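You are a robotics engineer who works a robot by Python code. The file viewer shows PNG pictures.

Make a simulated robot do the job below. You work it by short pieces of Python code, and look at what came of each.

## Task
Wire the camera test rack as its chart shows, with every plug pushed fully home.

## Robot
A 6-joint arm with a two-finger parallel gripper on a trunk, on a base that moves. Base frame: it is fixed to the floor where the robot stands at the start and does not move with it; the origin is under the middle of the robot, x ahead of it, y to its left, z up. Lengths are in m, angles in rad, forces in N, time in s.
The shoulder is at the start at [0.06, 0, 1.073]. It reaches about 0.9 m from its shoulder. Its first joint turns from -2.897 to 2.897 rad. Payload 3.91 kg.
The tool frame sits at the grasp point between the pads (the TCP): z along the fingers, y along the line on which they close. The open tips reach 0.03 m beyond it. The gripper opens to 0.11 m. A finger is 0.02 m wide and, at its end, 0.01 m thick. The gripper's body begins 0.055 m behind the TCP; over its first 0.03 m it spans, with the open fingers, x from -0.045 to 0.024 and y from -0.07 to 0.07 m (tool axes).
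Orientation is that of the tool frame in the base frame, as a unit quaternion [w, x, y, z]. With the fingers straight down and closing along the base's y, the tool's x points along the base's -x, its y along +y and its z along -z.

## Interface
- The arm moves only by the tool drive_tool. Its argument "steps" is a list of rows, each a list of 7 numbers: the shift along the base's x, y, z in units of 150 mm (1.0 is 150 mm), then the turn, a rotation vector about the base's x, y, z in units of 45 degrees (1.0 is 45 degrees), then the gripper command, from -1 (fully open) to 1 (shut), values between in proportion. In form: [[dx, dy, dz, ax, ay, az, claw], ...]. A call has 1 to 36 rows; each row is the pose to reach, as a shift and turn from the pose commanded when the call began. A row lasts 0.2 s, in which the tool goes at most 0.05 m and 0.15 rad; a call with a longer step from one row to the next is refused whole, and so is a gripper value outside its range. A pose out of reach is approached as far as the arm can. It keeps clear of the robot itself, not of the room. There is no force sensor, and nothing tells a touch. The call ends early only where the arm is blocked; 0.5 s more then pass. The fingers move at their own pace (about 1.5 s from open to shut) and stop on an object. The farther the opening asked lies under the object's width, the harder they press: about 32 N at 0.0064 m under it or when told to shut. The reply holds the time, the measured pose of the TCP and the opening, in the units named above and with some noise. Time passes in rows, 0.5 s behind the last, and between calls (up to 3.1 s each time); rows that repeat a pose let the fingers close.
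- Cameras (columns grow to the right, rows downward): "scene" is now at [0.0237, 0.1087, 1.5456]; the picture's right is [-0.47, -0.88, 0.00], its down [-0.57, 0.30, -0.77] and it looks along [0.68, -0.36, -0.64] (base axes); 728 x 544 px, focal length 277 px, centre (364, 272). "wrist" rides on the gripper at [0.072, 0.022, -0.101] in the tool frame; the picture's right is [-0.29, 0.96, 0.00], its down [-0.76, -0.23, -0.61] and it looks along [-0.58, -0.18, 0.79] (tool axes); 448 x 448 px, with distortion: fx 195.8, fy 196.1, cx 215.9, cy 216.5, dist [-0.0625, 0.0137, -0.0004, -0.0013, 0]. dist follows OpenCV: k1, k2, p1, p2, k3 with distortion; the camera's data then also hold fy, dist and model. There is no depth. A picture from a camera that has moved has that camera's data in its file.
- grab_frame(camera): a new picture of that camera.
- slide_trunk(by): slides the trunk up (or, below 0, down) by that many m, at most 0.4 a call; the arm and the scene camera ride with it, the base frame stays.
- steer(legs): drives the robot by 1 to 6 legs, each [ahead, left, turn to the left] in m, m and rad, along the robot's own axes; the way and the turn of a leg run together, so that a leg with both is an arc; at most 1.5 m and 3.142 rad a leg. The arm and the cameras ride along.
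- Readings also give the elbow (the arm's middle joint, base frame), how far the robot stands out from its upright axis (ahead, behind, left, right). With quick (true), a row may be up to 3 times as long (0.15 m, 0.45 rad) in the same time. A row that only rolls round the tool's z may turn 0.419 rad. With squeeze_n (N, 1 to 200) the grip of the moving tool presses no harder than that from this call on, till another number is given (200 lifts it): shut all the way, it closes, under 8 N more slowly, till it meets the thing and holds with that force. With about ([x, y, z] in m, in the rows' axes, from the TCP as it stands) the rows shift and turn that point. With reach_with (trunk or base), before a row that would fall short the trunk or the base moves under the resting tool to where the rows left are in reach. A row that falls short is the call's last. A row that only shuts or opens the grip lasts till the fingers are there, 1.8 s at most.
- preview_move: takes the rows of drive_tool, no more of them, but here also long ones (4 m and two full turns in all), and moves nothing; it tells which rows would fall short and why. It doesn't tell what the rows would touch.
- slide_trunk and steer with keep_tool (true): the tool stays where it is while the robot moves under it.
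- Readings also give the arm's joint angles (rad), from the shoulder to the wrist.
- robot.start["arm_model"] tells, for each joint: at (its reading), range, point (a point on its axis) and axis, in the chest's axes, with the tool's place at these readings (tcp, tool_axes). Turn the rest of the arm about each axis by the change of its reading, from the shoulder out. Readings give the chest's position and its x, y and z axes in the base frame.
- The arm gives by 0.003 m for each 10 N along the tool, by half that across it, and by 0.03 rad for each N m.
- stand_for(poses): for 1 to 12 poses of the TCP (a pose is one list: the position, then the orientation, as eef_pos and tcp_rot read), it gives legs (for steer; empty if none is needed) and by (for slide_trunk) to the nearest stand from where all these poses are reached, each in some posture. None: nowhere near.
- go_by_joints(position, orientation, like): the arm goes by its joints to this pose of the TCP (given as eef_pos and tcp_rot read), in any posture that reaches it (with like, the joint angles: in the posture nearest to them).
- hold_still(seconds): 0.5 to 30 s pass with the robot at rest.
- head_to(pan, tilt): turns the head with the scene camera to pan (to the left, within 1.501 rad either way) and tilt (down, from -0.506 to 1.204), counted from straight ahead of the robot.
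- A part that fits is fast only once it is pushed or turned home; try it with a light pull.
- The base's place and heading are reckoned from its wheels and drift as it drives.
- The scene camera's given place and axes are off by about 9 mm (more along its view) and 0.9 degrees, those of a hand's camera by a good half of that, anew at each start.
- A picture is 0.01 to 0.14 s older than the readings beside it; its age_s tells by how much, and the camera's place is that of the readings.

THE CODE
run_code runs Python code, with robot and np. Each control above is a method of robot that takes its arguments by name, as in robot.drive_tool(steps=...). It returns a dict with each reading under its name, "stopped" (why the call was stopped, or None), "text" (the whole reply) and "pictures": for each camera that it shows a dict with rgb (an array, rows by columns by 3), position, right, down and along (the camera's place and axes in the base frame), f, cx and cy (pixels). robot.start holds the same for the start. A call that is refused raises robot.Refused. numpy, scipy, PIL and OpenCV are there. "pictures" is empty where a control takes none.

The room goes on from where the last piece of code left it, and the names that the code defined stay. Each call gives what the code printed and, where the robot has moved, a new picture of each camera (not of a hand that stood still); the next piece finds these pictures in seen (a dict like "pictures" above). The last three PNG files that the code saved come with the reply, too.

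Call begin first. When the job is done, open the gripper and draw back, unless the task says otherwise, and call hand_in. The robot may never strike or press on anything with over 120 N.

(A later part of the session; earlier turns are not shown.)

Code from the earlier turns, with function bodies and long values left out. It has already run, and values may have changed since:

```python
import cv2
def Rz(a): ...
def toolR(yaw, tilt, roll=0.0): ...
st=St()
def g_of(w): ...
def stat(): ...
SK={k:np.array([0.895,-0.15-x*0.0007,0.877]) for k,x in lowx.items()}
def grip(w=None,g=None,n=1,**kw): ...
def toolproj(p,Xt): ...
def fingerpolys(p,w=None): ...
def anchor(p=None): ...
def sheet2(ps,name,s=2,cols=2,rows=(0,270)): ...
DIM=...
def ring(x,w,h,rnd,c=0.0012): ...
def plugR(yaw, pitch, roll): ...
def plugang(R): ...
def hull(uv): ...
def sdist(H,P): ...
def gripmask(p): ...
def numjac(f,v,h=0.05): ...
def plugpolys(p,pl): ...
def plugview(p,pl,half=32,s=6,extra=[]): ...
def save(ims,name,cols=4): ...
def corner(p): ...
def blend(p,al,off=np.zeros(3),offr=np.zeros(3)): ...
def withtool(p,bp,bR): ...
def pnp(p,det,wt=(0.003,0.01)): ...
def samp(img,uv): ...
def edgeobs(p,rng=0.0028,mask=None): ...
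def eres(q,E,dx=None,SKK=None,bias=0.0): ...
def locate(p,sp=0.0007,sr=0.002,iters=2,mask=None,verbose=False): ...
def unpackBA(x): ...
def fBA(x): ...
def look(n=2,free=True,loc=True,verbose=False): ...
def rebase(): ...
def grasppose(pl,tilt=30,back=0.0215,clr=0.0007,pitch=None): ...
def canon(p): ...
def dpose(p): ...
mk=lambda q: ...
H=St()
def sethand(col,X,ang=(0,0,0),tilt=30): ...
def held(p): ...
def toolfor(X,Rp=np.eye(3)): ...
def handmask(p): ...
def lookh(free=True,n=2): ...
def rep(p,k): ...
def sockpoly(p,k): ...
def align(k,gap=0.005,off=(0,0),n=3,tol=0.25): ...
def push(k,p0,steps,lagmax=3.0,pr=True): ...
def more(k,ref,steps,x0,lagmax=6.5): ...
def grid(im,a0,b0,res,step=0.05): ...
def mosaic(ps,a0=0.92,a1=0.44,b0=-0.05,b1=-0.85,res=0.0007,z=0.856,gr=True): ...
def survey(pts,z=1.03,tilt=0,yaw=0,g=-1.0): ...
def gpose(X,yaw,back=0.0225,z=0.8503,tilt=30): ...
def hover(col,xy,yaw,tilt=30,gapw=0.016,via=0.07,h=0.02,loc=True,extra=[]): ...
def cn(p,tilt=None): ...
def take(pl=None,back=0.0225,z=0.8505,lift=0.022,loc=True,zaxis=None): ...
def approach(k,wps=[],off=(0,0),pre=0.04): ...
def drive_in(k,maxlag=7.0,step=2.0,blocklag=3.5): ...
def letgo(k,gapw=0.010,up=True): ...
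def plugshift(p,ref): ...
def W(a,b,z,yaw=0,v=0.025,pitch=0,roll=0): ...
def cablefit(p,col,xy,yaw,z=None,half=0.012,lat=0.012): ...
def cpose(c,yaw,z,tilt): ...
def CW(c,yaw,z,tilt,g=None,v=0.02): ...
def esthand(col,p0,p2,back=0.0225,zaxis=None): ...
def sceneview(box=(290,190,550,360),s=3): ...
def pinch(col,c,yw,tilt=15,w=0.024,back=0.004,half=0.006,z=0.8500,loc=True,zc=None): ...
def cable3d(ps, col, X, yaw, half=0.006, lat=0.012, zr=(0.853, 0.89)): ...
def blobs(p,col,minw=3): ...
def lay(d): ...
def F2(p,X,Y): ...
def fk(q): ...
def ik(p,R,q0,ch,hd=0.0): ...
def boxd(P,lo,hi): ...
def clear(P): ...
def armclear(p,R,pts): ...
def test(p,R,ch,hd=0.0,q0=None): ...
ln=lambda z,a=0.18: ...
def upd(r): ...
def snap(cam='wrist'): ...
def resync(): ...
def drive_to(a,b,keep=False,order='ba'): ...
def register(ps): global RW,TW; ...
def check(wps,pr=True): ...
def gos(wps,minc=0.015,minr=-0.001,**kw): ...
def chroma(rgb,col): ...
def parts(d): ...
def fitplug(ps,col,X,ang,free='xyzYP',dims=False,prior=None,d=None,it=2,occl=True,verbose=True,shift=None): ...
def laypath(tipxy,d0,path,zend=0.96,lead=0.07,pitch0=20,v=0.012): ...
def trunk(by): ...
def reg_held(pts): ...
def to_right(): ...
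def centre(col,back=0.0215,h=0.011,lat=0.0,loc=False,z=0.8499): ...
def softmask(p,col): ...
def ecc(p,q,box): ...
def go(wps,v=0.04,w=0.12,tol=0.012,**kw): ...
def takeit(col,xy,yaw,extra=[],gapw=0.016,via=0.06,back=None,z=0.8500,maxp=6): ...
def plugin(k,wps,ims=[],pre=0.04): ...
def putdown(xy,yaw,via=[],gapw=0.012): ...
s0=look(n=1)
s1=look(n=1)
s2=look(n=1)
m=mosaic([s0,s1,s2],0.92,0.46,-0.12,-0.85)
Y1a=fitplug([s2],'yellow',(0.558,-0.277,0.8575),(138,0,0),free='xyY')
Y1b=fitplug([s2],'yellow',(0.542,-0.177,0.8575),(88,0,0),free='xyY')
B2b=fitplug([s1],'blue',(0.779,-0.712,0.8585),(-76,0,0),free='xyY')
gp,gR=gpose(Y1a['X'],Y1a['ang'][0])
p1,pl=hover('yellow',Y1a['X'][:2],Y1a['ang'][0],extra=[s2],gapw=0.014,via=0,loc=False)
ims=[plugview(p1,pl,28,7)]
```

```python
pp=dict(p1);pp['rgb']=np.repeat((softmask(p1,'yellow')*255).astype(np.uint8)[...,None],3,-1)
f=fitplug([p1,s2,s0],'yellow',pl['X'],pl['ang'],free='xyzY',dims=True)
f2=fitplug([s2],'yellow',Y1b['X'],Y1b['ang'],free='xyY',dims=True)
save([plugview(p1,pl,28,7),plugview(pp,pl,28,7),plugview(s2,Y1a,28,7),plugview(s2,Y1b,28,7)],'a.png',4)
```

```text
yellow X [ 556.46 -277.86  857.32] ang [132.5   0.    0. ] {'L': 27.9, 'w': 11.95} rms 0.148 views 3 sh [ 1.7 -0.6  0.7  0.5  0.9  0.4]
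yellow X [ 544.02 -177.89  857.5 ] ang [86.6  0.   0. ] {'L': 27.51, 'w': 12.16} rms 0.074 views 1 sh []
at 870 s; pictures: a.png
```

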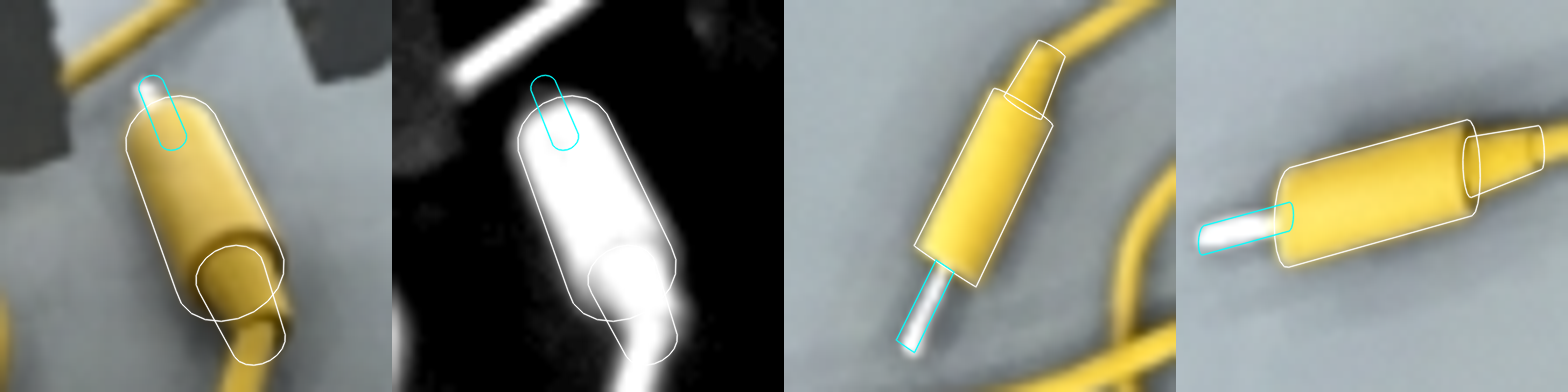

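```python
def parts(d):
    body=np.vstack([ring(0,d['w'],d['h'],d['round']),ring(-d['L'],d['w'],d['h'],d['round'])])
    r0=d.get('r0',.0076);r1=d.get('r1',.0056);rc=d.get('rc',.0045)
    rel=np.vstack([ring(-d['L'],r0,r0,True),ring(-d['L']-.011,r1,r1,True)])
    if 'ca' in d:
        an=d['ca']*1e3*np.radians(10);e=np.array([-d['L']-.011,0,0]);Rk=Rz(an)
        cab=np.vstack([ring(0,rc,rc,True),ring(-.012,rc,rc,True)-[0,0,0.001]])@Rk.T+e
    else: cab=np.vstack([ring(-d['L']-.011,rc,rc,True),ring(-d['L']-.018,rc,rc,True)])
    tip=np.vstack([ring(0,d['tw'],d['th'],d['round'],.0003),ring(d['tl'],d['tw'],d['th'],d['round'],.0003)])
    return body,rel,cab,tip
DIM['yellow'].update(ca=0.0,rc=0.004)
_fitplug=fitplug
def fitplug(ps,col,X,ang,free='xyzYP',dims=False,d=None,**kw):
    if col=='yellow' and dims is False: dims=['ca']
    return _fitplug(ps,col,X,ang,free=free,dims=dims,d=d,**kw)
pl=fitplug([p1],'yellow',pl['X'],pl['ang'],free='xyY');pl=fitplug([p1],'yellow',pl['X'],pl['ang'],free='xyY',d=pl['d'])
Y1a=fitplug([s2],'yellow',Y1a['X'],Y1a['ang'],free='xyY')
f=fitplug([p1,s2,s0],'yellow',pl['X'],pl['ang'],free='xyzY',dims=['L','w','ca','r0','r1','rc'],d=dict(pl['d'],r0=.0076,r1=.0056))
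save([plugview(p1,pl,28,7),plugview(pp,pl,28,7),plugview(s2,Y1a,28,7)],'a.png',4)
```

```text
yellow X [ 554.9  -279.34  857.5 ] ang [134.8   0.    0. ] {'ca': -4.52} rms 0.111 views 1 sh []
yellow X [ 554.9  -279.34  857.5 ] ang [134.8   0.    0. ] {'ca': -4.53} rms 0.11 views 1 sh []
yellow X [ 556.88 -277.58  857.5 ] ang [134.8   0.    0. ] {'ca': -5.14} rms 0.088 views 1 sh []
yellow X [ 556.01 -278.35  857.35] ang [135.   0.   0.] {'L': 26.06, 'w': 12.04, 'ca': -3.93, 'r0': 9.7, 'r1': 5.91, 'rc': 4.51} rms 0.105 views 3 sh [ 1.6 -0.6  0.7  0.5  0.7  0.3]
at 870 s; pictures: a.png
```

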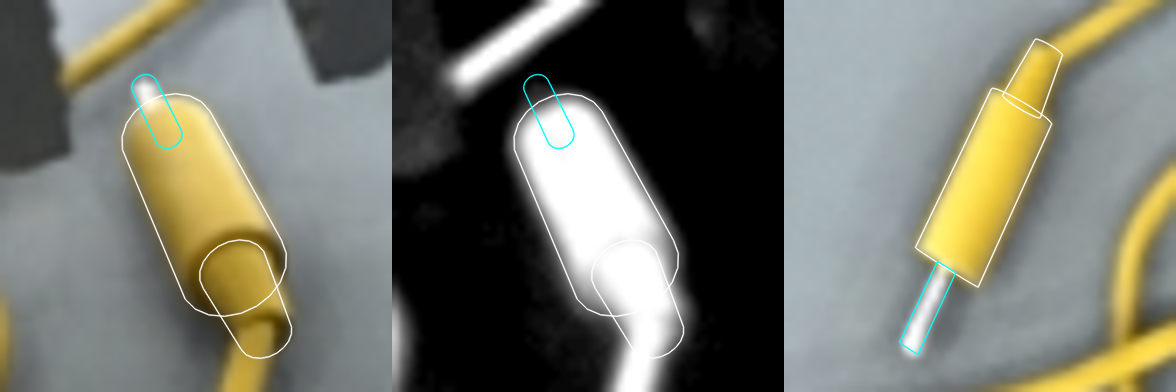

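```python
DIM['yellow'].update(L=0.0272,r0=.0085,r1=.0058,rc=.0043)
grip(0.0195)
p1=look(loc=False);pl=fitplug([p1],'yellow',pl['X'],pl['ang'],free='xyY',d=dict(DIM['yellow'],ca=-0.0045))
H.hp=p1;H.pl=pl
ims=[plugview(p1,pl,28,7)]+take(z=0.8500,back=0.0225,loc=False);save(ims,'a.png',3);stat()
```

```text
yellow X [ 554.93 -279.43  857.5 ] ang [134.7   0.    0. ] {'ca': -4.28} rms 0.107 views 1 sh []
yellow X [22.87  0.58  6.53] ang [0.9 0.  0. ] {'ca': -4.11} rms 0.123 views 1 sh []
corner z 0.8505 shift [-0.53 -0.8 ] in hand x,z 22.9 6.8 open 0.0108
p [ 0.5765 -0.2974  0.9028] err mm [-0.9614  1.2861 -0.1808] rot err deg [ 0.17  0.19 -0.34] open 0.0108 q [-0.271  0.564  0.     1.621  0.478  1.267 -2.295] t 873.7
at 874 s; pictures: scene, wrist, a.png
```

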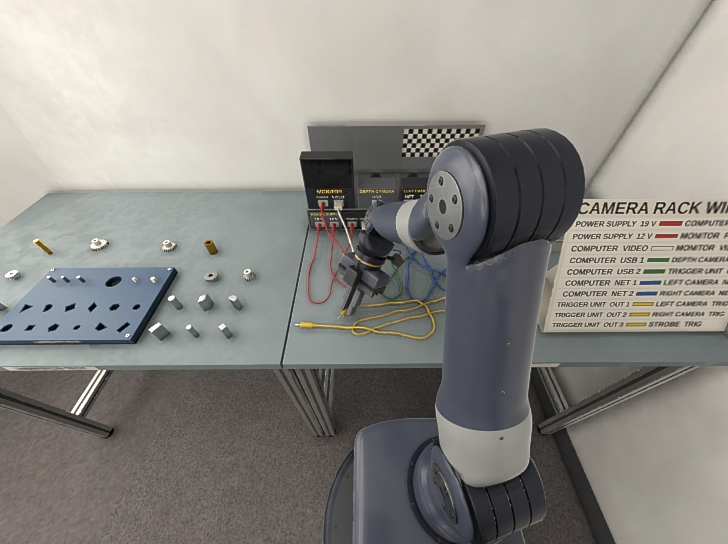

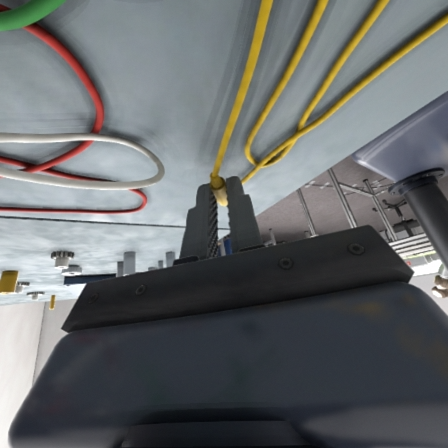

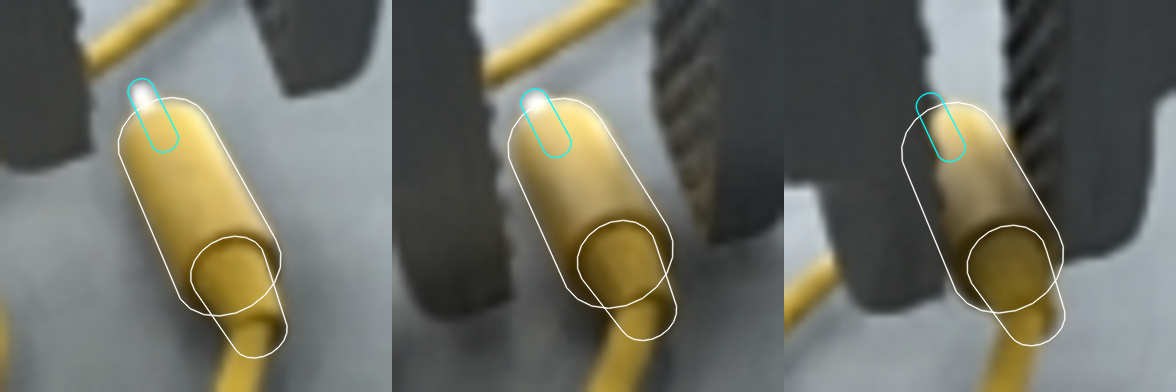

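```python
wps=[W(0.565,-0.29,0.93,130,.015),W(0.62,-0.37,0.965,90,.02),W(0.70,-0.47,0.97,35,.02),W(0.77,-0.57,0.95,5,.015),W(0.815,-0.598,0.915,0,.012)]
gos(wps)
p=lookh();print('shift',plugshift(p,H.ref).round(2),rep(p,'OUT1'));ims2=[plugview(p,held(p),28,7)]
save(ims2+[sceneview((280,190,500,360))],'a.png',2);stat()
```

```text
check {'chart': 0.091, 'rack': 0.094, 'wall': 0.329} ik 0.0 q end [ 0.25  0.58  0.    1.47  0.22  0.6  -0.4 ] q6 min 0.6
shift [-0.04 -0.52] (array([-78.4484,  -0.7849,  36.6577]), array([-0.0721,  0.0643, -0.1442]))
p [ 0.7857 -0.5968  0.9385] err mm [-0.1088  1.4771 -0.6312] rot err deg [-0.01  0.19 -0.18] open 0.0108 q [ 0.243  0.576  0.     1.468  0.213  0.597 -0.389] t 881.0
at 881 s; pictures: scene, wrist, a.png
```

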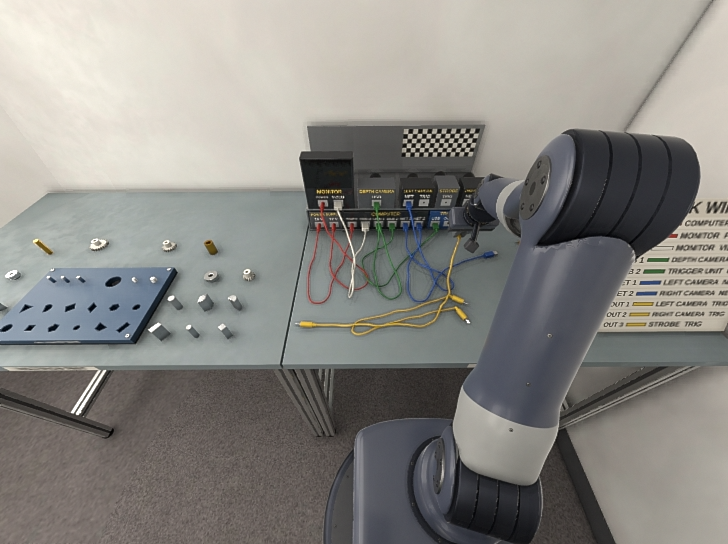

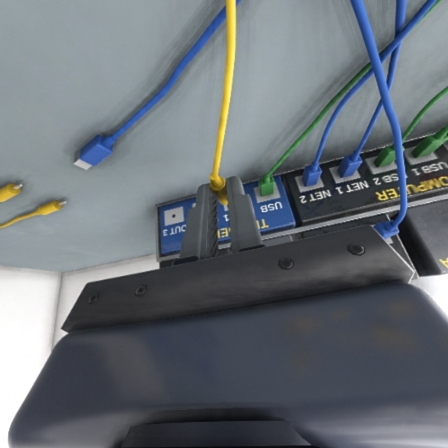

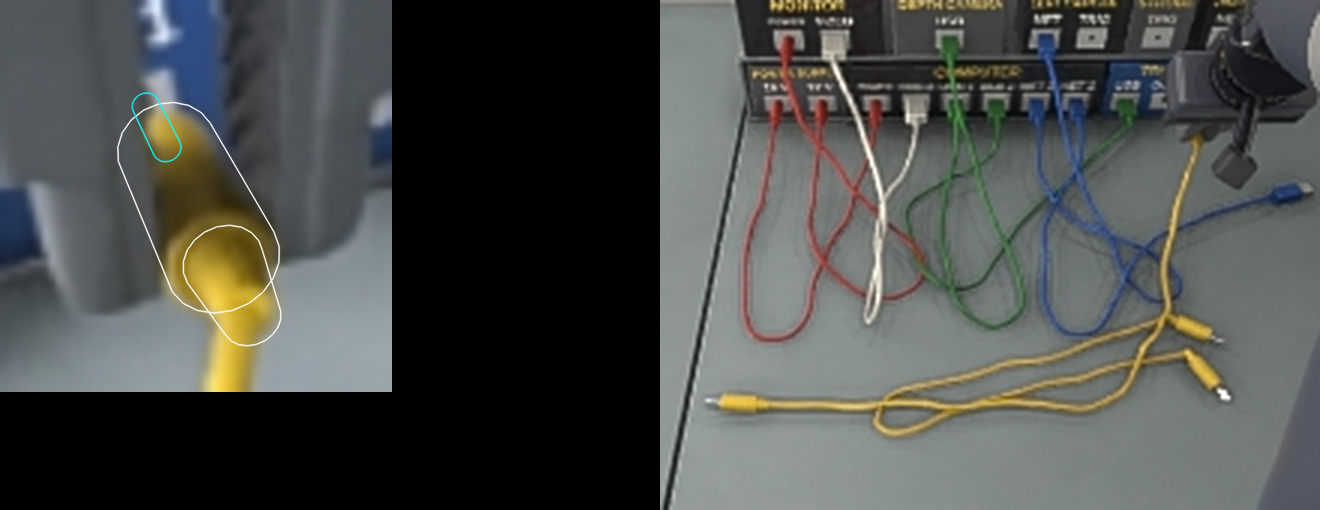

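```python
r=plugin('OUT1',[],ims2);print(r);stat()
```

```text
align [-18.68  -0.95  -0.11] [ 0.01  0.01 -0.11] n 128
align [-17.7    0.22  -0.13] [ 0.03 -0.05 -0.1 ] n 127
shift since pick [ 0.18 -0.38]
blocked -14.5>(-14.9 -0.2 0.4|0.0 0.1) -12.5>(-14.1 -0.4 0.1|0.1 0.1) -10.5>(-14.0 -0.4 0.0|0.0 0.1)
blocked
p [ 0.8501 -0.5978  0.9021] err mm [-3.9968 -0.3323 -0.2992] rot err deg [ 0.01  0.3  -0.17] open 0.0108 q [ 0.213  0.777  0.     1.25   0.182  0.613 -0.333] t 885.3
at 885 s; pictures: scene, wrist, a.png
```

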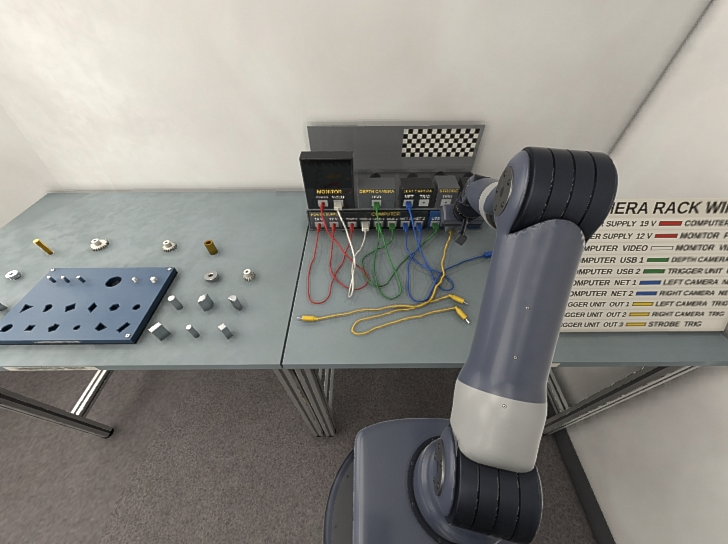

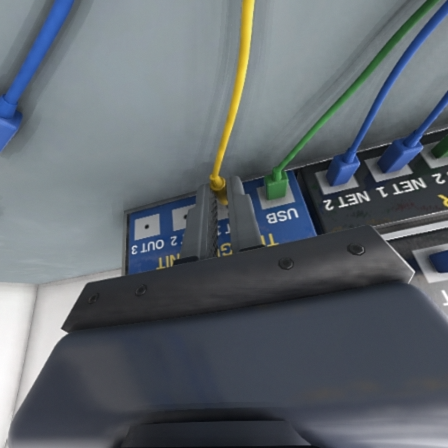

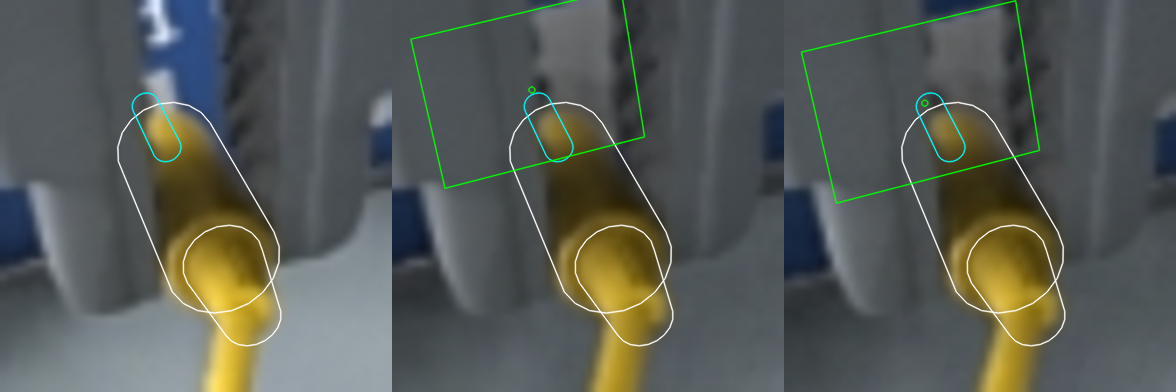

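```python
go([(st.cp-[0.010,0,0],None)],v=0.005)
p=lookh(n=3);print(rep(p,'OUT1'))
for pic in (H.ref,p):
    f=fitplug([cn(pic)],'yellow',(0.0229,0.0003,0.0068),(0,0,0),free='yzP',d=dict(DIM['yellow'],ca=-0.004))
    f=fitplug([cn(pic)],'yellow',(0.0229,0.0003,0.0068),(0,0,0),free='yzPY',d=dict(DIM['yellow'],ca=-0.004))
def zoom(pic,box,k=12,gam=0.7):
    x0,y0,x1,y1=box;im=pic['rgb'][y0:y1,x0:x1][::-1,::-1].astype(float)/255
    return cv2.resize((im**gam*255).astype(np.uint8),None,fx=k,fy=k,interpolation=cv2.INTER_CUBIC)
bx=(200,168,240,222)
save([zoom(H.p0,bx),zoom(H.ref,bx),zoom(p,bx)],'a.png',3)
```

```text
(array([-19.9957,   0.3012,  -0.5349]), array([-0.0182, -0.0166, -0.1334]))
yellow X [22.9   0.92  7.45] ang [ 0.  -0.6  0. ] {'ca': -2.86} rms 0.082 views 1 sh []
yellow X [22.9  1.2  7.8] ang [0.5 0.  0. ] {'ca': -2.97} rms 0.083 views 1 sh []
yellow X [22.9   1.15  6.06] ang [ 0.  -2.6  0. ] {'ca': -2.98} rms 0.136 views 1 sh []
yellow X [22.9   5.43 13.99] ang [ 7.2 10.7  0. ] {'ca': -4.58} rms 0.13 views 1 sh []
at 889 s; pictures: scene, wrist, a.png
```

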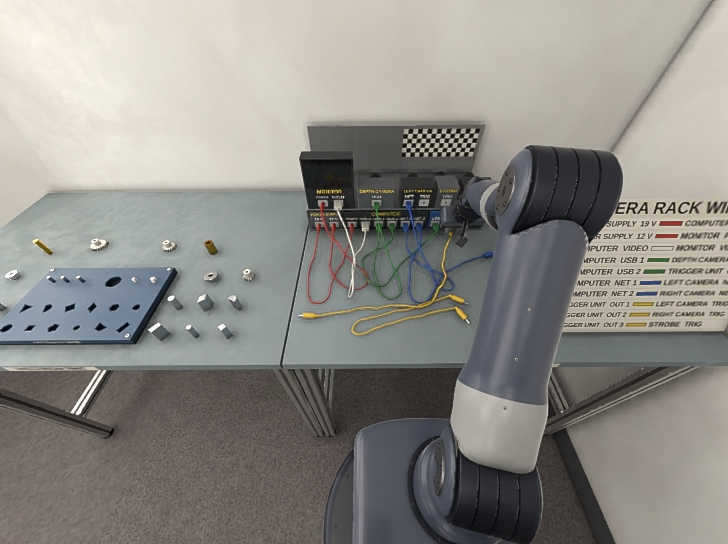

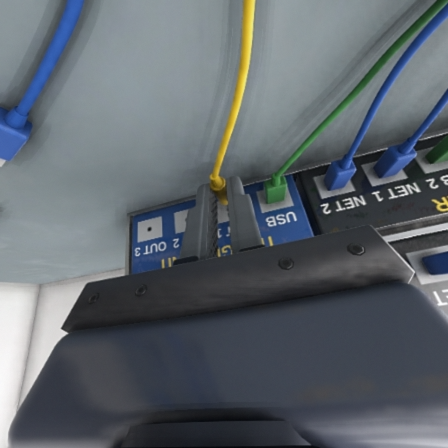

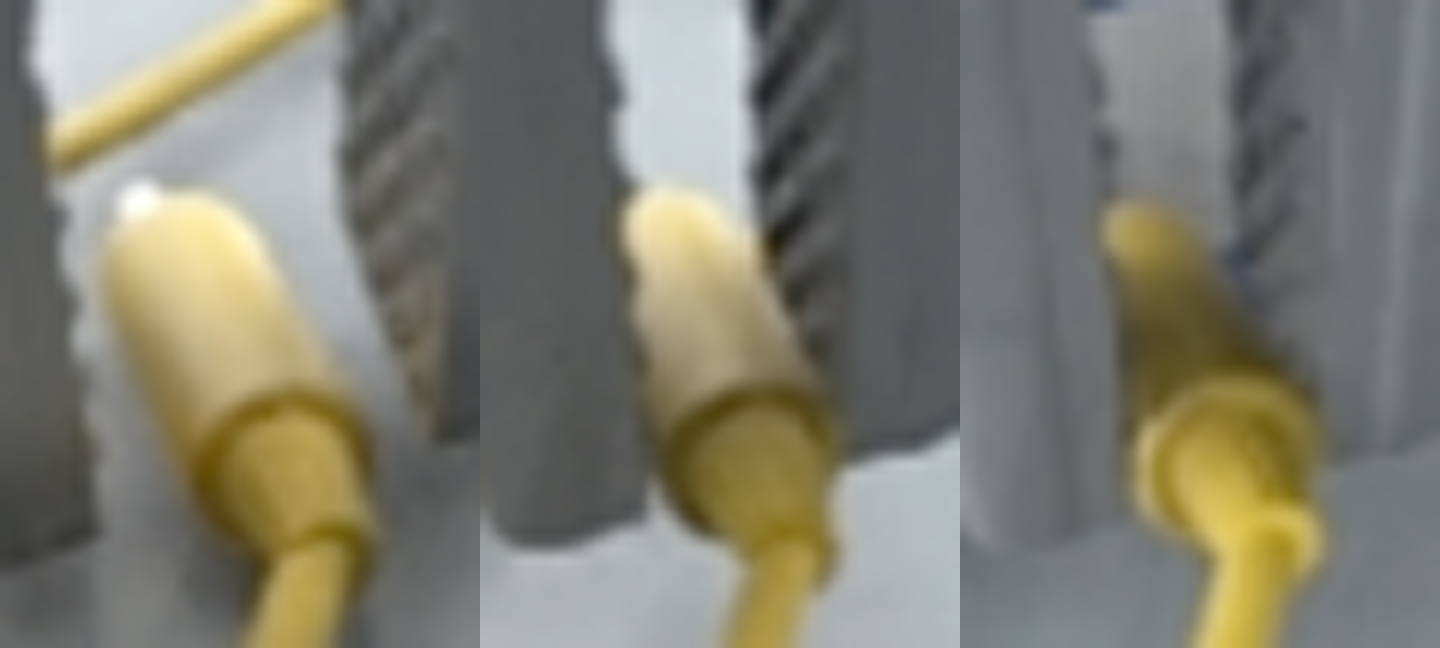

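```python
print(plugR(0,-3,0)[:,0])
sethand('yellow',(0.0229,0.0004,0.0061),(0,-3.2,0),tilt=30)
tp2,tR=toolfor(SK['OUT1']-[0.020,0,0]);go([(tp2,tR,None,0.005)])
p=align('OUT1',tol=0.3);H.P0=p;ims=[plugview(p,held(p),28,7,sockpoly(p,'OUT1'))]
r=drive_in('OUT1');ims.append(plugview(H.pl_,held(H.pl_),28,7,sockpoly(H.pl_,'OUT1')));save(ims,'a.png',3)
```

```text
[ 0.9986  0.     -0.0523]
align [-19.49  -1.41  -0.53] [-0.06  0.07 -0.15] n 130
align [-18.08   0.01   0.46] [-0.03  0.07 -0.12] n 131
align [-17.17   0.12  -0.46] [ 0.01  0.01 -0.11] n 130
stop -14.5>(-14.5 0.6 -0.3|-0.1 -0.1) -12.5>(-13.7 -0.1 -0.0|-0.1 -0.2) -10.5>(-11.7 0.2 0.6|-0.1 -0.2) -8.5>(-10.0 0.2 0.6|-0.1 -0.3) -6.5>(-7.9 0.2 0.6|-0.2 -0.3) -4.5>(-6.9 0.2 0.7|-0.2 -0.3) -2.5>(-6.3 0.2 0.6|-0.2 -0.3) -1.3>(-5.5 0.2 0.6|-0.2 -0.3) -0.1>(-5.2 0.2 0.6|-0.1 -0.3) 1.1>(-3.4 0.2 0.6|-0.2 -0.3) 2.3>(-2.4 0.2 0.6|-0.2 -0.3) 3.5>(-0.8 0.2 0.6|-0.2 -0.2) 4.7>(-0.8 0.2 0.6|-0.2 -0.3) 5.9>(-0.8 0.2 0.6|-0.2 -0.3)
at 903 s; pictures: scene, wrist, a.png
```

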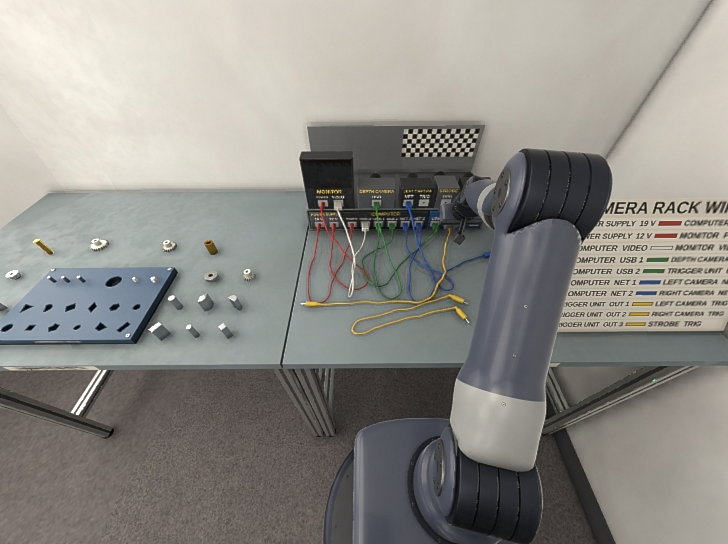

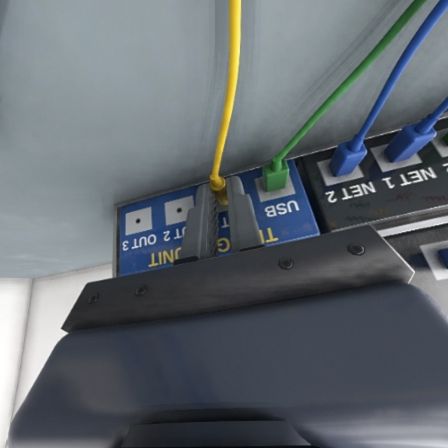

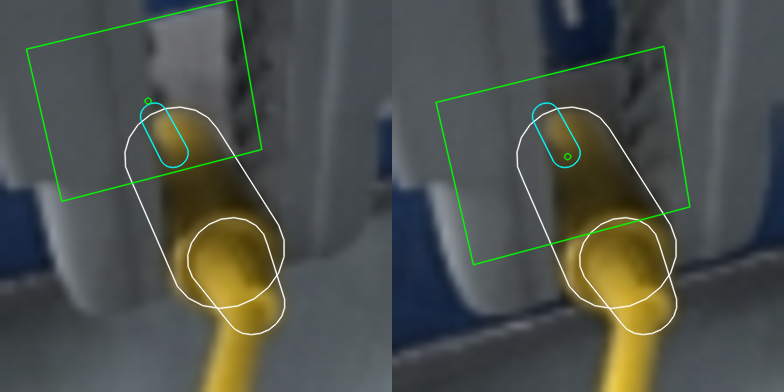

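```python
ims=letgo('OUT1');save(ims,'a.png',3)
go([(st.cp+[-0.06,0,0.05],None)])
gos([((0.68,-0.52,1.04),toolR(0,0),g_of(0.05))]);s1=look(n=1)
gos([((0.66,-0.28,1.04),toolR(0,0))]);s2=look(n=1)
m=mosaic([s1,s2],0.92,0.46,-0.12,-0.85);save([m],'m.png',1)
```

```text
eased [-0.79  0.23  0.67] light pull [-0.83  0.23  0.68]
shoulder gap from above -0.25
check {'chart': 0.088, 'rack': 0.151, 'wall': 0.364} ik 0.0 q end [ 0.08  0.4   0.    1.31 -0.    1.43 -0.08] q6 min 0.89
check {'chart': 0.171, 'rack': 0.178, 'wall': 0.399} ik 0.0 q end [-0.46  0.47  0.    1.21 -0.    1.46  0.46] q6 min 1.43
few edges
at 912 s; pictures: scene, wrist, a.png, m.png
```

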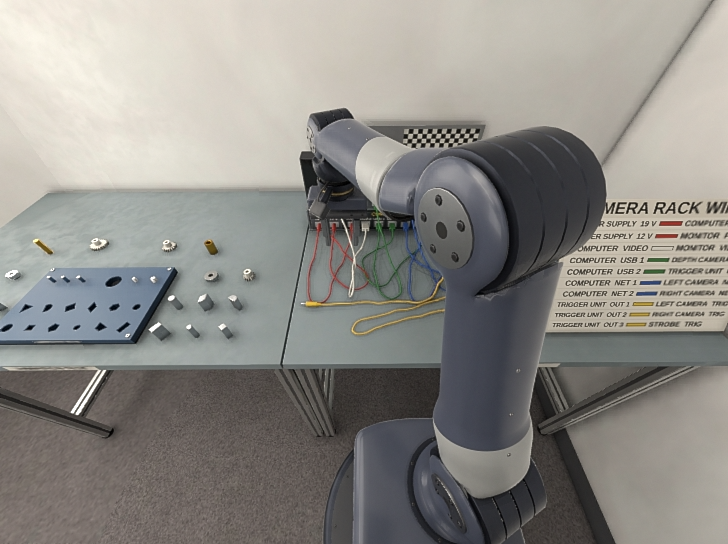

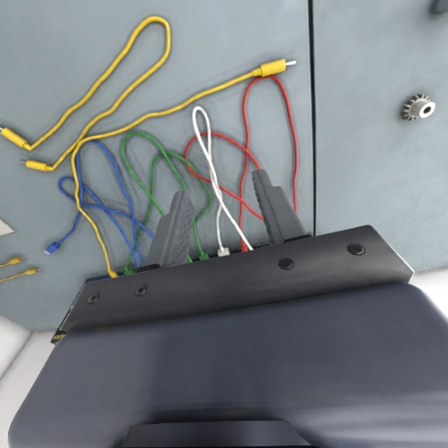

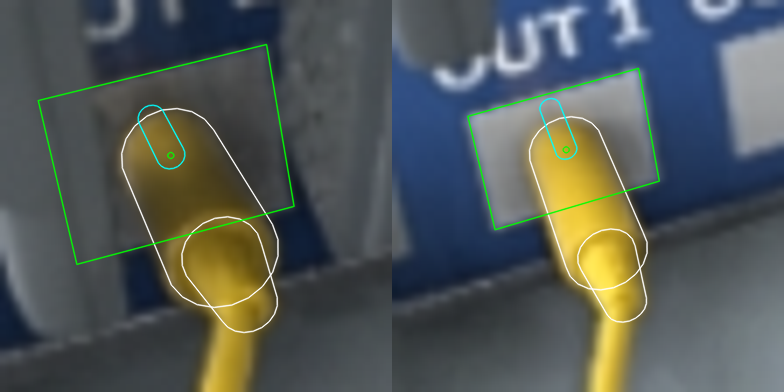

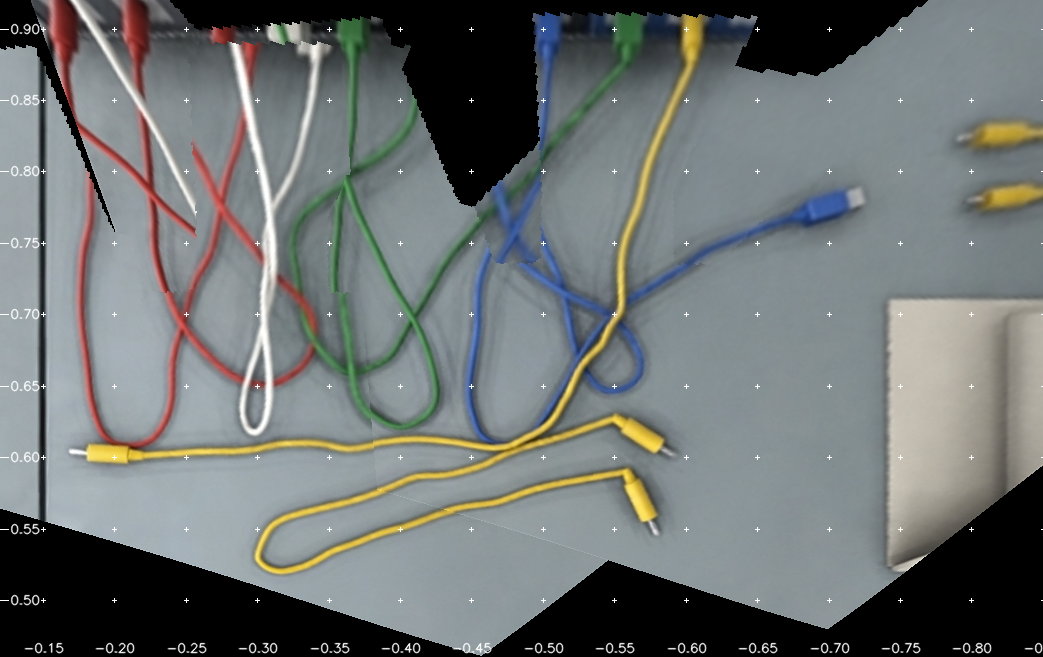

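```python
gos([CW((0.603,-0.25,0),88,0.99,15,g_of(0.02),0.04)])
c,im=pinch('yellow',(0.603,-0.248),88,tilt=15,w=0.014,back=0.004,loc=False)
p=look(loc=False,n=1);save([im,p['rgb']],'a.png',2);stat()
```

```text
check {'chart': 0.327, 'rack': 0.18, 'wall': 0.415} ik 0.0 q end [-0.48  0.32  0.    1.49  0.24  1.21 -1.14] q6 min 1.21
cable off 0.3 dyaw 6.3 min 94.0
pinch [ 0.6026 -0.252   0.8542] 0.0028
p [ 0.6028 -0.2515  0.8813] err mm [ 0.1563 -1.3825 -0.266 ] rot err deg [0.25 0.16 0.06] open 0.0028 q [-0.463  0.52   0.     1.696  0.323  0.824 -1.283] t 919.3
at 919 s; pictures: scene, wrist, a.png
```

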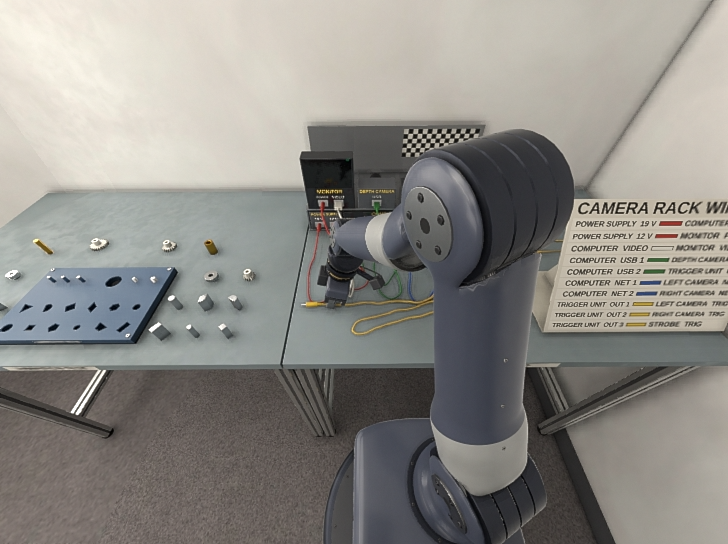

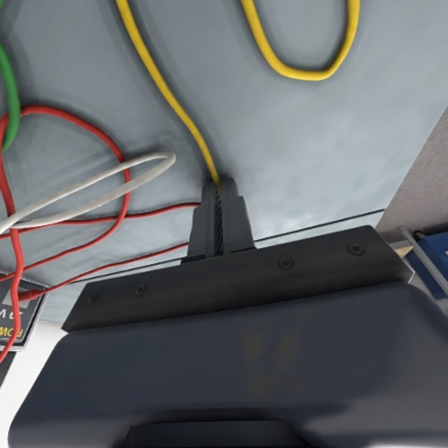

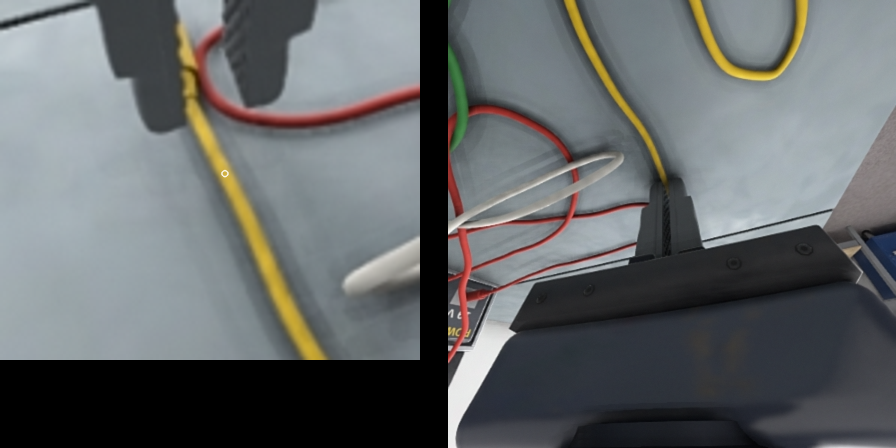

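```python
go([CW((0.600,-0.252,0),88,0.854,15,v=0.004),CW((0.57,-0.256,0),75,0.854,15,v=0.008),CW((0.545,-0.262,0),65,0.854,15,v=0.008)])
grip(0.014);go([CW((0.545,-0.262,0),65,0.90,15,v=0.012)])
gos([((0.60,-0.26,1.0),toolR(30,0),g_of(0.05))]);s2=look(n=1,loc=False)
m=mosaic([s2],0.72,0.46,-0.10,-0.50,0.0005);save([m],'m.png',1)
```

```text
check {'chart': 0.328, 'rack': 0.217, 'wall': 0.452} ik 0.0 q end [-0.56  0.39  0.    1.46 -0.    1.3   0.04] q6 min 0.89
at 926 s; pictures: scene, wrist, m.png
```

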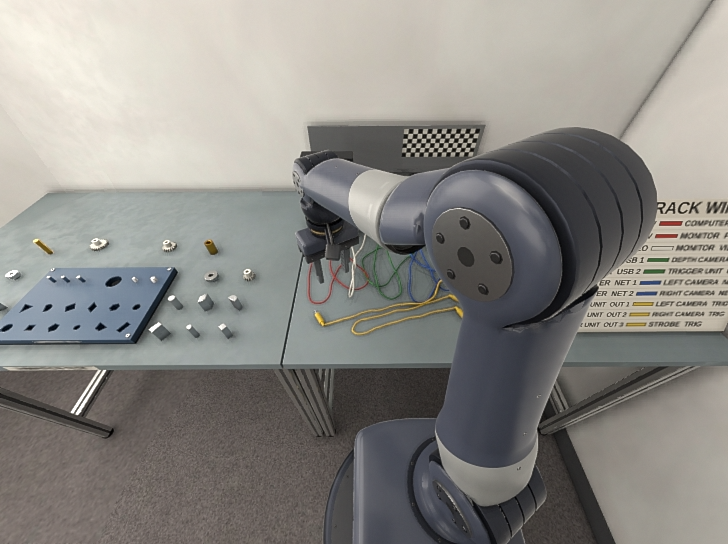

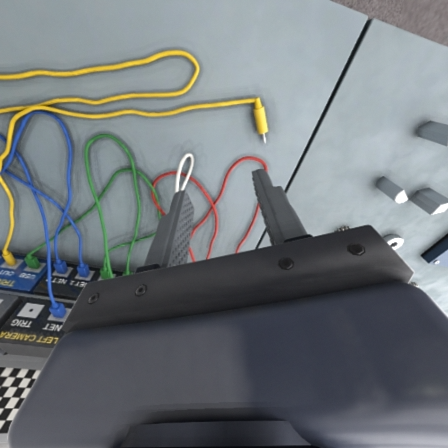

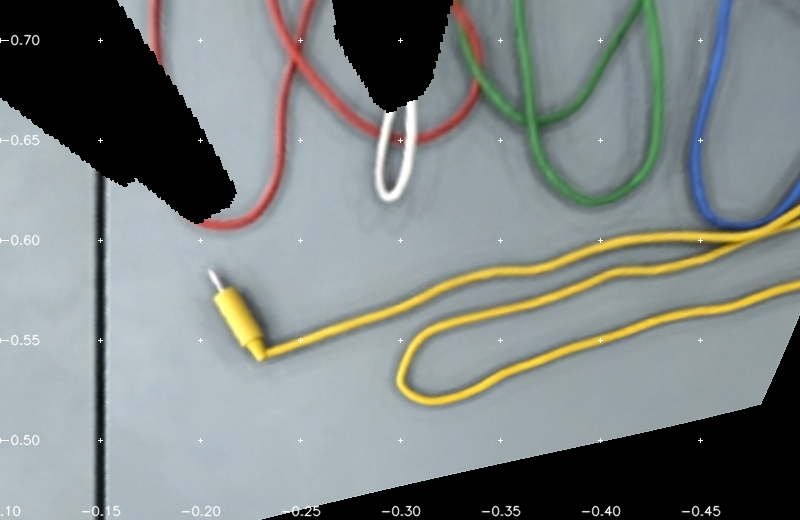

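```python
YREF=H.P0;YPOSE=((0.0229,0.0002,0.00585),(0,-4.1,0));YP0=H.p0;YP2=H.ref
Y1b=fitplug([s2],'yellow',(0.574,-0.211,0.8575),(31,0,0),free='xyY',d=dict(DIM['yellow'],ca=0.007))
gp,gR=gpose(Y1b['X'],Y1b['ang'][0]);gos([(gp+[0,0,0.07],gR,g_of(0.024))])
def yhover(pl0,extra=[],gapw=0.012,loc=False,via=0):
    p1,pl=hover('yellow',pl0['X'][:2],pl0['ang'][0],extra=extra,gapw=gapw,via=via,loc=loc)
    pl=fitplug([p1],'yellow',pl['X'],pl0['ang'],free='xyY',d=pl0['d']);H.pl=pl
    return [plugview(p1,pl,28,7)]
ims=yhover(Y1b,[s2]);save(ims,'a.png')
```

```text
yellow X [ 573.13 -211.86  857.5 ] ang [32.1  0.   0. ] {'ca': 9.82} rms 0.099 views 1 sh []
check {'chart': 0.328, 'rack': 0.236, 'wall': 0.471} ik 0.0 q end [-0.75  0.18  0.    1.97 -0.2   0.48  0.34] q6 min 0.48
yellow X [ 572.85 -212.15  857.5 ] ang [31.7  0.   0. ] {'ca': 9.59} rms 0.094 views 1 sh []
yellow X [ 573.49 -211.69  856.52] ang [32.5  0.4  0. ] {'ca': 1.78} rms 0.15 views 2 sh [-0.1  0.1  0.2 -0.4]
yellow X [ 572.88 -212.16  857.5 ] ang [31.6  0.   0. ] {'ca': 9.58} rms 0.095 views 1 sh []
at 928 s; pictures: scene, wrist, a.png
```

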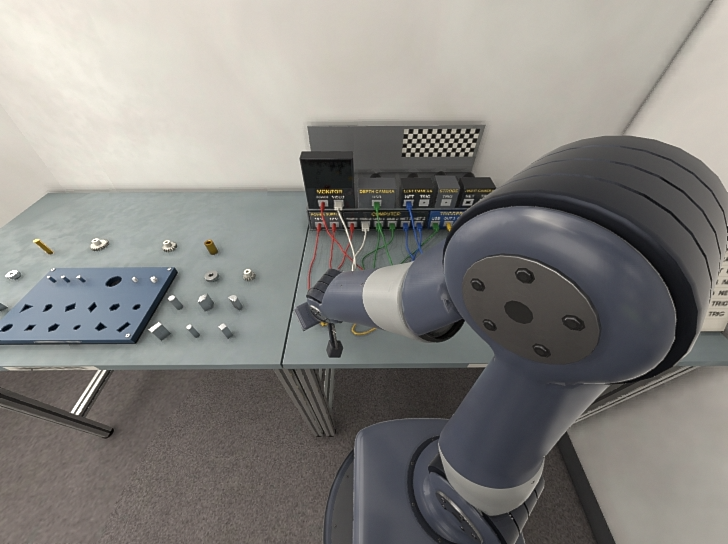

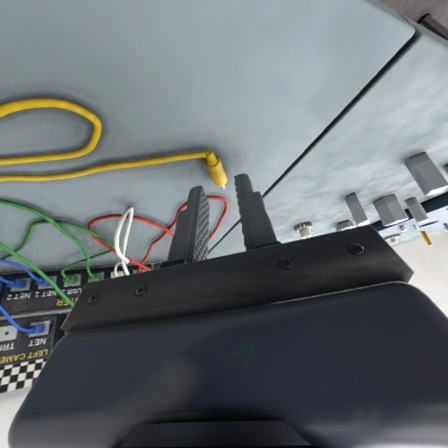

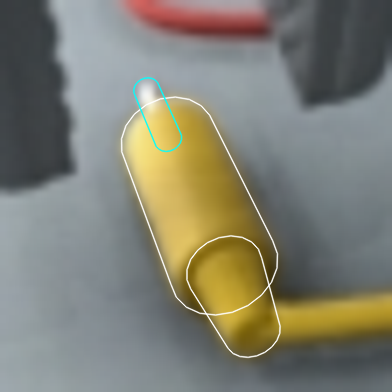

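```python
DIM['yellow']['ca']=0.0095
ims+=take(z=0.8500,back=0.0225,loc=False);DIM['yellow']['ca']=0.0
wps=[W(0.585,-0.225,0.93,28,.015),W(0.64,-0.33,0.985,15,.02),W(0.72,-0.45,1.0,5,.02),W(0.79,-0.509,0.985,0,.015),W(0.85,-0.509,0.957,0,.012)]
gos(wps)
p=lookh(n=3);print('shift',plugshift(p,H.ref).round(2),rep(p,'LTRIG'))
save([zoom(H.p0,bx,8),zoom(H.ref,bx,8),zoom(p,bx,8),zoom(YREF,bx,8)],'a.png',4);stat()
```

```text
yellow X [22.93 -0.72  6.62] ang [0. 0. 0.] {'ca': 10.04} rms 0.109 views 1 sh []
corner z 0.8504 shift [-1.04  1.24] in hand x,z 22.9 6.2 open 0.0105
check {'chart': 0.158, 'rack': 0.073, 'wall': 0.294} ik 0.0 q end [ 0.05  0.58  0.    1.33  0.04  0.71 -0.07] q6 min 0.36
shift [ 1.13 -0.1 ] (array([-44.1568,  -1.4049,  -1.3406]), array([-0.2707, -0.1513, -0.087 ]))
p [ 0.8206 -0.5099  0.9813] err mm [-0.1078 -0.5782 -0.4584] rot err deg [ 0.01  0.08 -0.29] open 0.0105 q [ 0.045  0.572  0.     1.332  0.031  0.716 -0.059] t 939.0
at 939 s; pictures: scene, wrist, a.png
```

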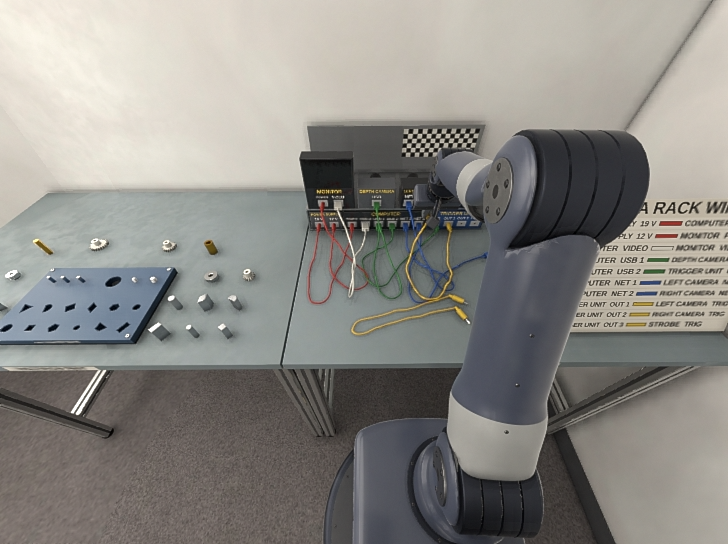

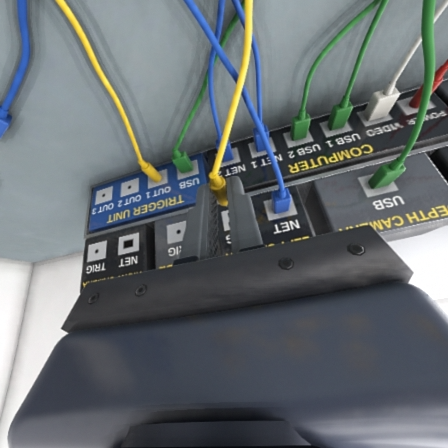

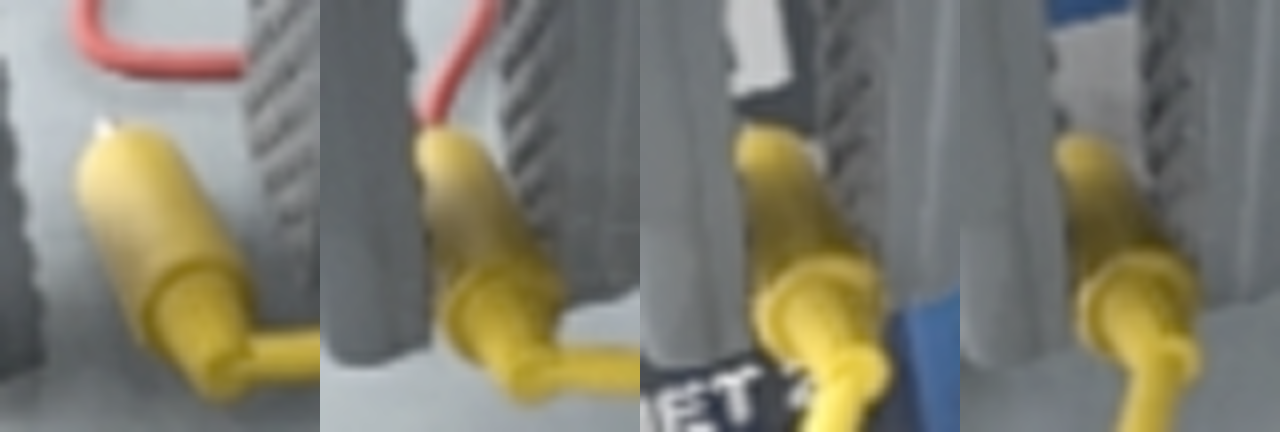

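```python
sethand('yellow',(0.0229,0.0003,0.00635),(0,-1.8,0),tilt=30)
r=plugin('LTRIG',[],[]);print(r);stat()
```

```text
align [-19.01  -0.83   0.2 ] [-0.27 -0.07 -0.11] n 368
align [-17.92  -1.12   0.36] [-0.28 -0.06 -0.11] n 366
align [-17.94   0.3   -0.45] [-0.27 -0.07 -0.12] n 370
shift since pick [ 0.76 -0.29]
stop -14.5>(-13.6 0.2 -0.3|-0.1 -0.1) -12.5>(-12.0 -0.3 0.2|-0.1 -0.1) -10.5>(-10.6 -0.2 -0.7|-0.1 -0.1) -8.5>(-9.2 0.2 -1.1|-0.1 -0.1) -6.5>(-7.0 0.1 -1.1|-0.1 -0.1) -4.5>(-5.3 0.1 -1.1|-0.1 -0.1) -2.5>(-4.4 0.2 -1.1|-0.1 -0.1) -0.5>(-3.6 0.1 -1.1|-0.2 -0.1) 1.5>(-2.6 0.2 -1.1|-0.1 -0.1) 2.7>(0.3 0.1 -1.0|-0.2 0.0) 4.7>(1.4 0.1 -1.0|-0.2 0.0) 6.7>(1.5 0.1 -1.0|-0.2 0.0) 7.9>(1.5 0.1 -1.1|-0.1 0.0)
eased [ 1.45  0.1  -0.97] light pull [ 1.42  0.11 -0.95]
shoulder gap from above 0.59
stop
p [ 0.8299 -0.5083  1.0414] err mm [-0.8468 -0.7352  1.2461] rot err deg [-0.02  0.2  -0.12] open 0.0216 q [ 0.044  0.531  0.     1.215  0.03   0.841 -0.054] t 951.6
at 952 s; pictures: scene, wrist, a.png
```

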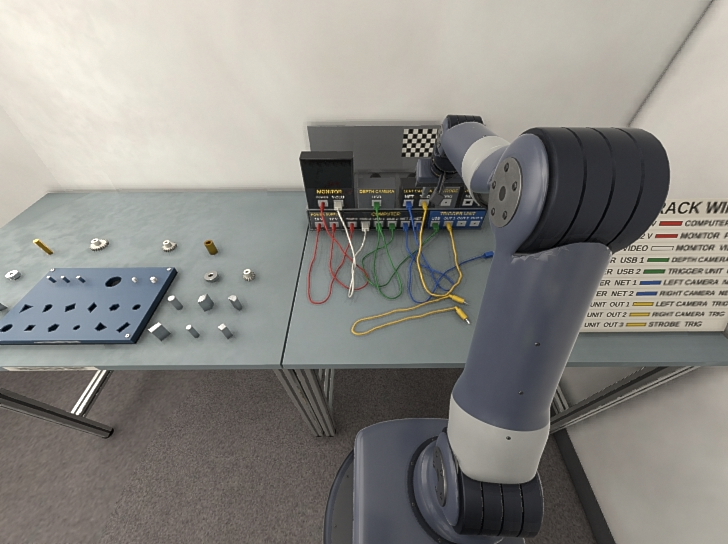

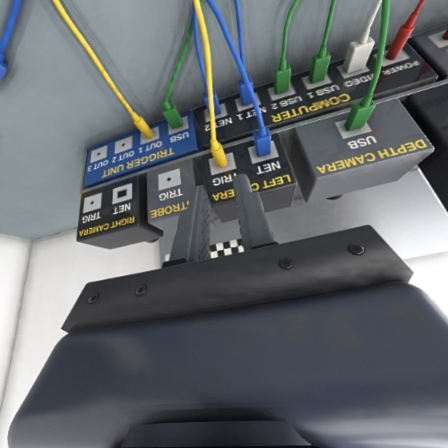

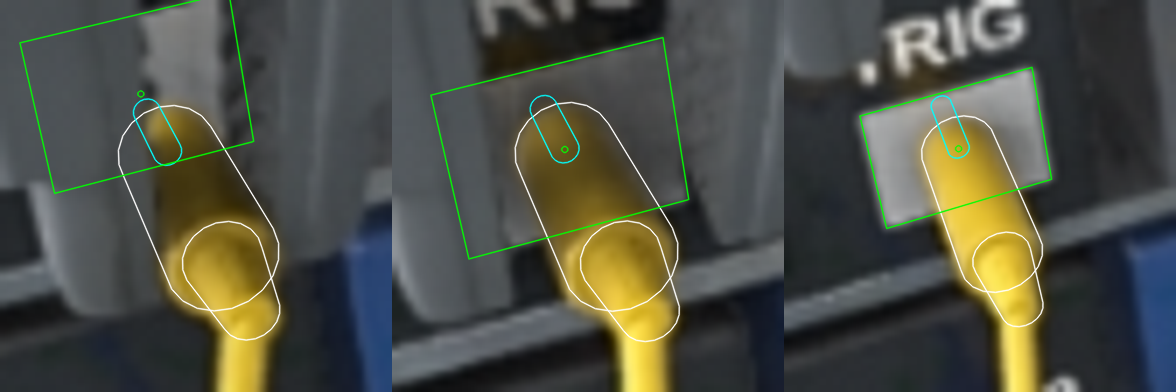

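```python
go([(st.cp+[-0.05,0,0.03],None)])
gos([((0.72,-0.58,1.05),toolR(0,0),g_of(0.05))]);s1=look(n=1)
gos([((0.62,-0.54,1.0),toolR(0,0))]);s2=look(n=1,loc=False)
m=mosaic([s1,s2],0.92,0.46,-0.25,-0.85,0.0006);save([m],'m.png',1)
P1=fitplug([s2],'yellow',(0.607,-0.582,0.8575),(-122,0,0),free='xyY',d=dict(DIM['yellow'],ca=0.005))
P2=fitplug([s2],'yellow',(0.558,-0.573,0.8575),(-160,0,0),free='xyY',d=dict(DIM['yellow'],ca=0.007))
for P in (P1,P2):
    gp,gR=gpose(P['X'],P['ang'][0]);print(test(gp,gR,st.chest))
```

```text
check {'chart': 0.089, 'rack': 0.161, 'wall': 0.342} ik 0.0 q end [ 0.19  0.52  0.    1.11 -0.    1.51 -0.19] q6 min 1.03
few edges
check {'chart': 0.095, 'rack': 0.175, 'wall': 0.382} ik 0.0 q end [ 0.14  0.28  0.    1.59 -0.    1.27 -0.14] q6 min 1.27
yellow X [ 608.85 -581.36  857.5 ] ang [-122.4    0.     0. ] {'ca': 6.89} rms 0.128 views 1 sh []
yellow X [ 558.52 -574.52  857.5 ] ang [-153.7    0.     0. ] {'ca': 9.46} rms 0.091 views 1 sh []
(np.float64(0.0), array([-0.03,  0.64,  0.  ,  1.59, -0.45,  1.27,  2.38]), {'chart': 0.161, 'rack': 0.151, 'wall': 0.386})
(np.float64(0.0), array([ 0.07,  0.63,  0.  ,  1.59, -0.26,  1.38,  2.72]), {'chart': 0.11, 'rack': 0.156, 'wall': 0.391})
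at 955 s; pictures: scene, wrist, m.png
```

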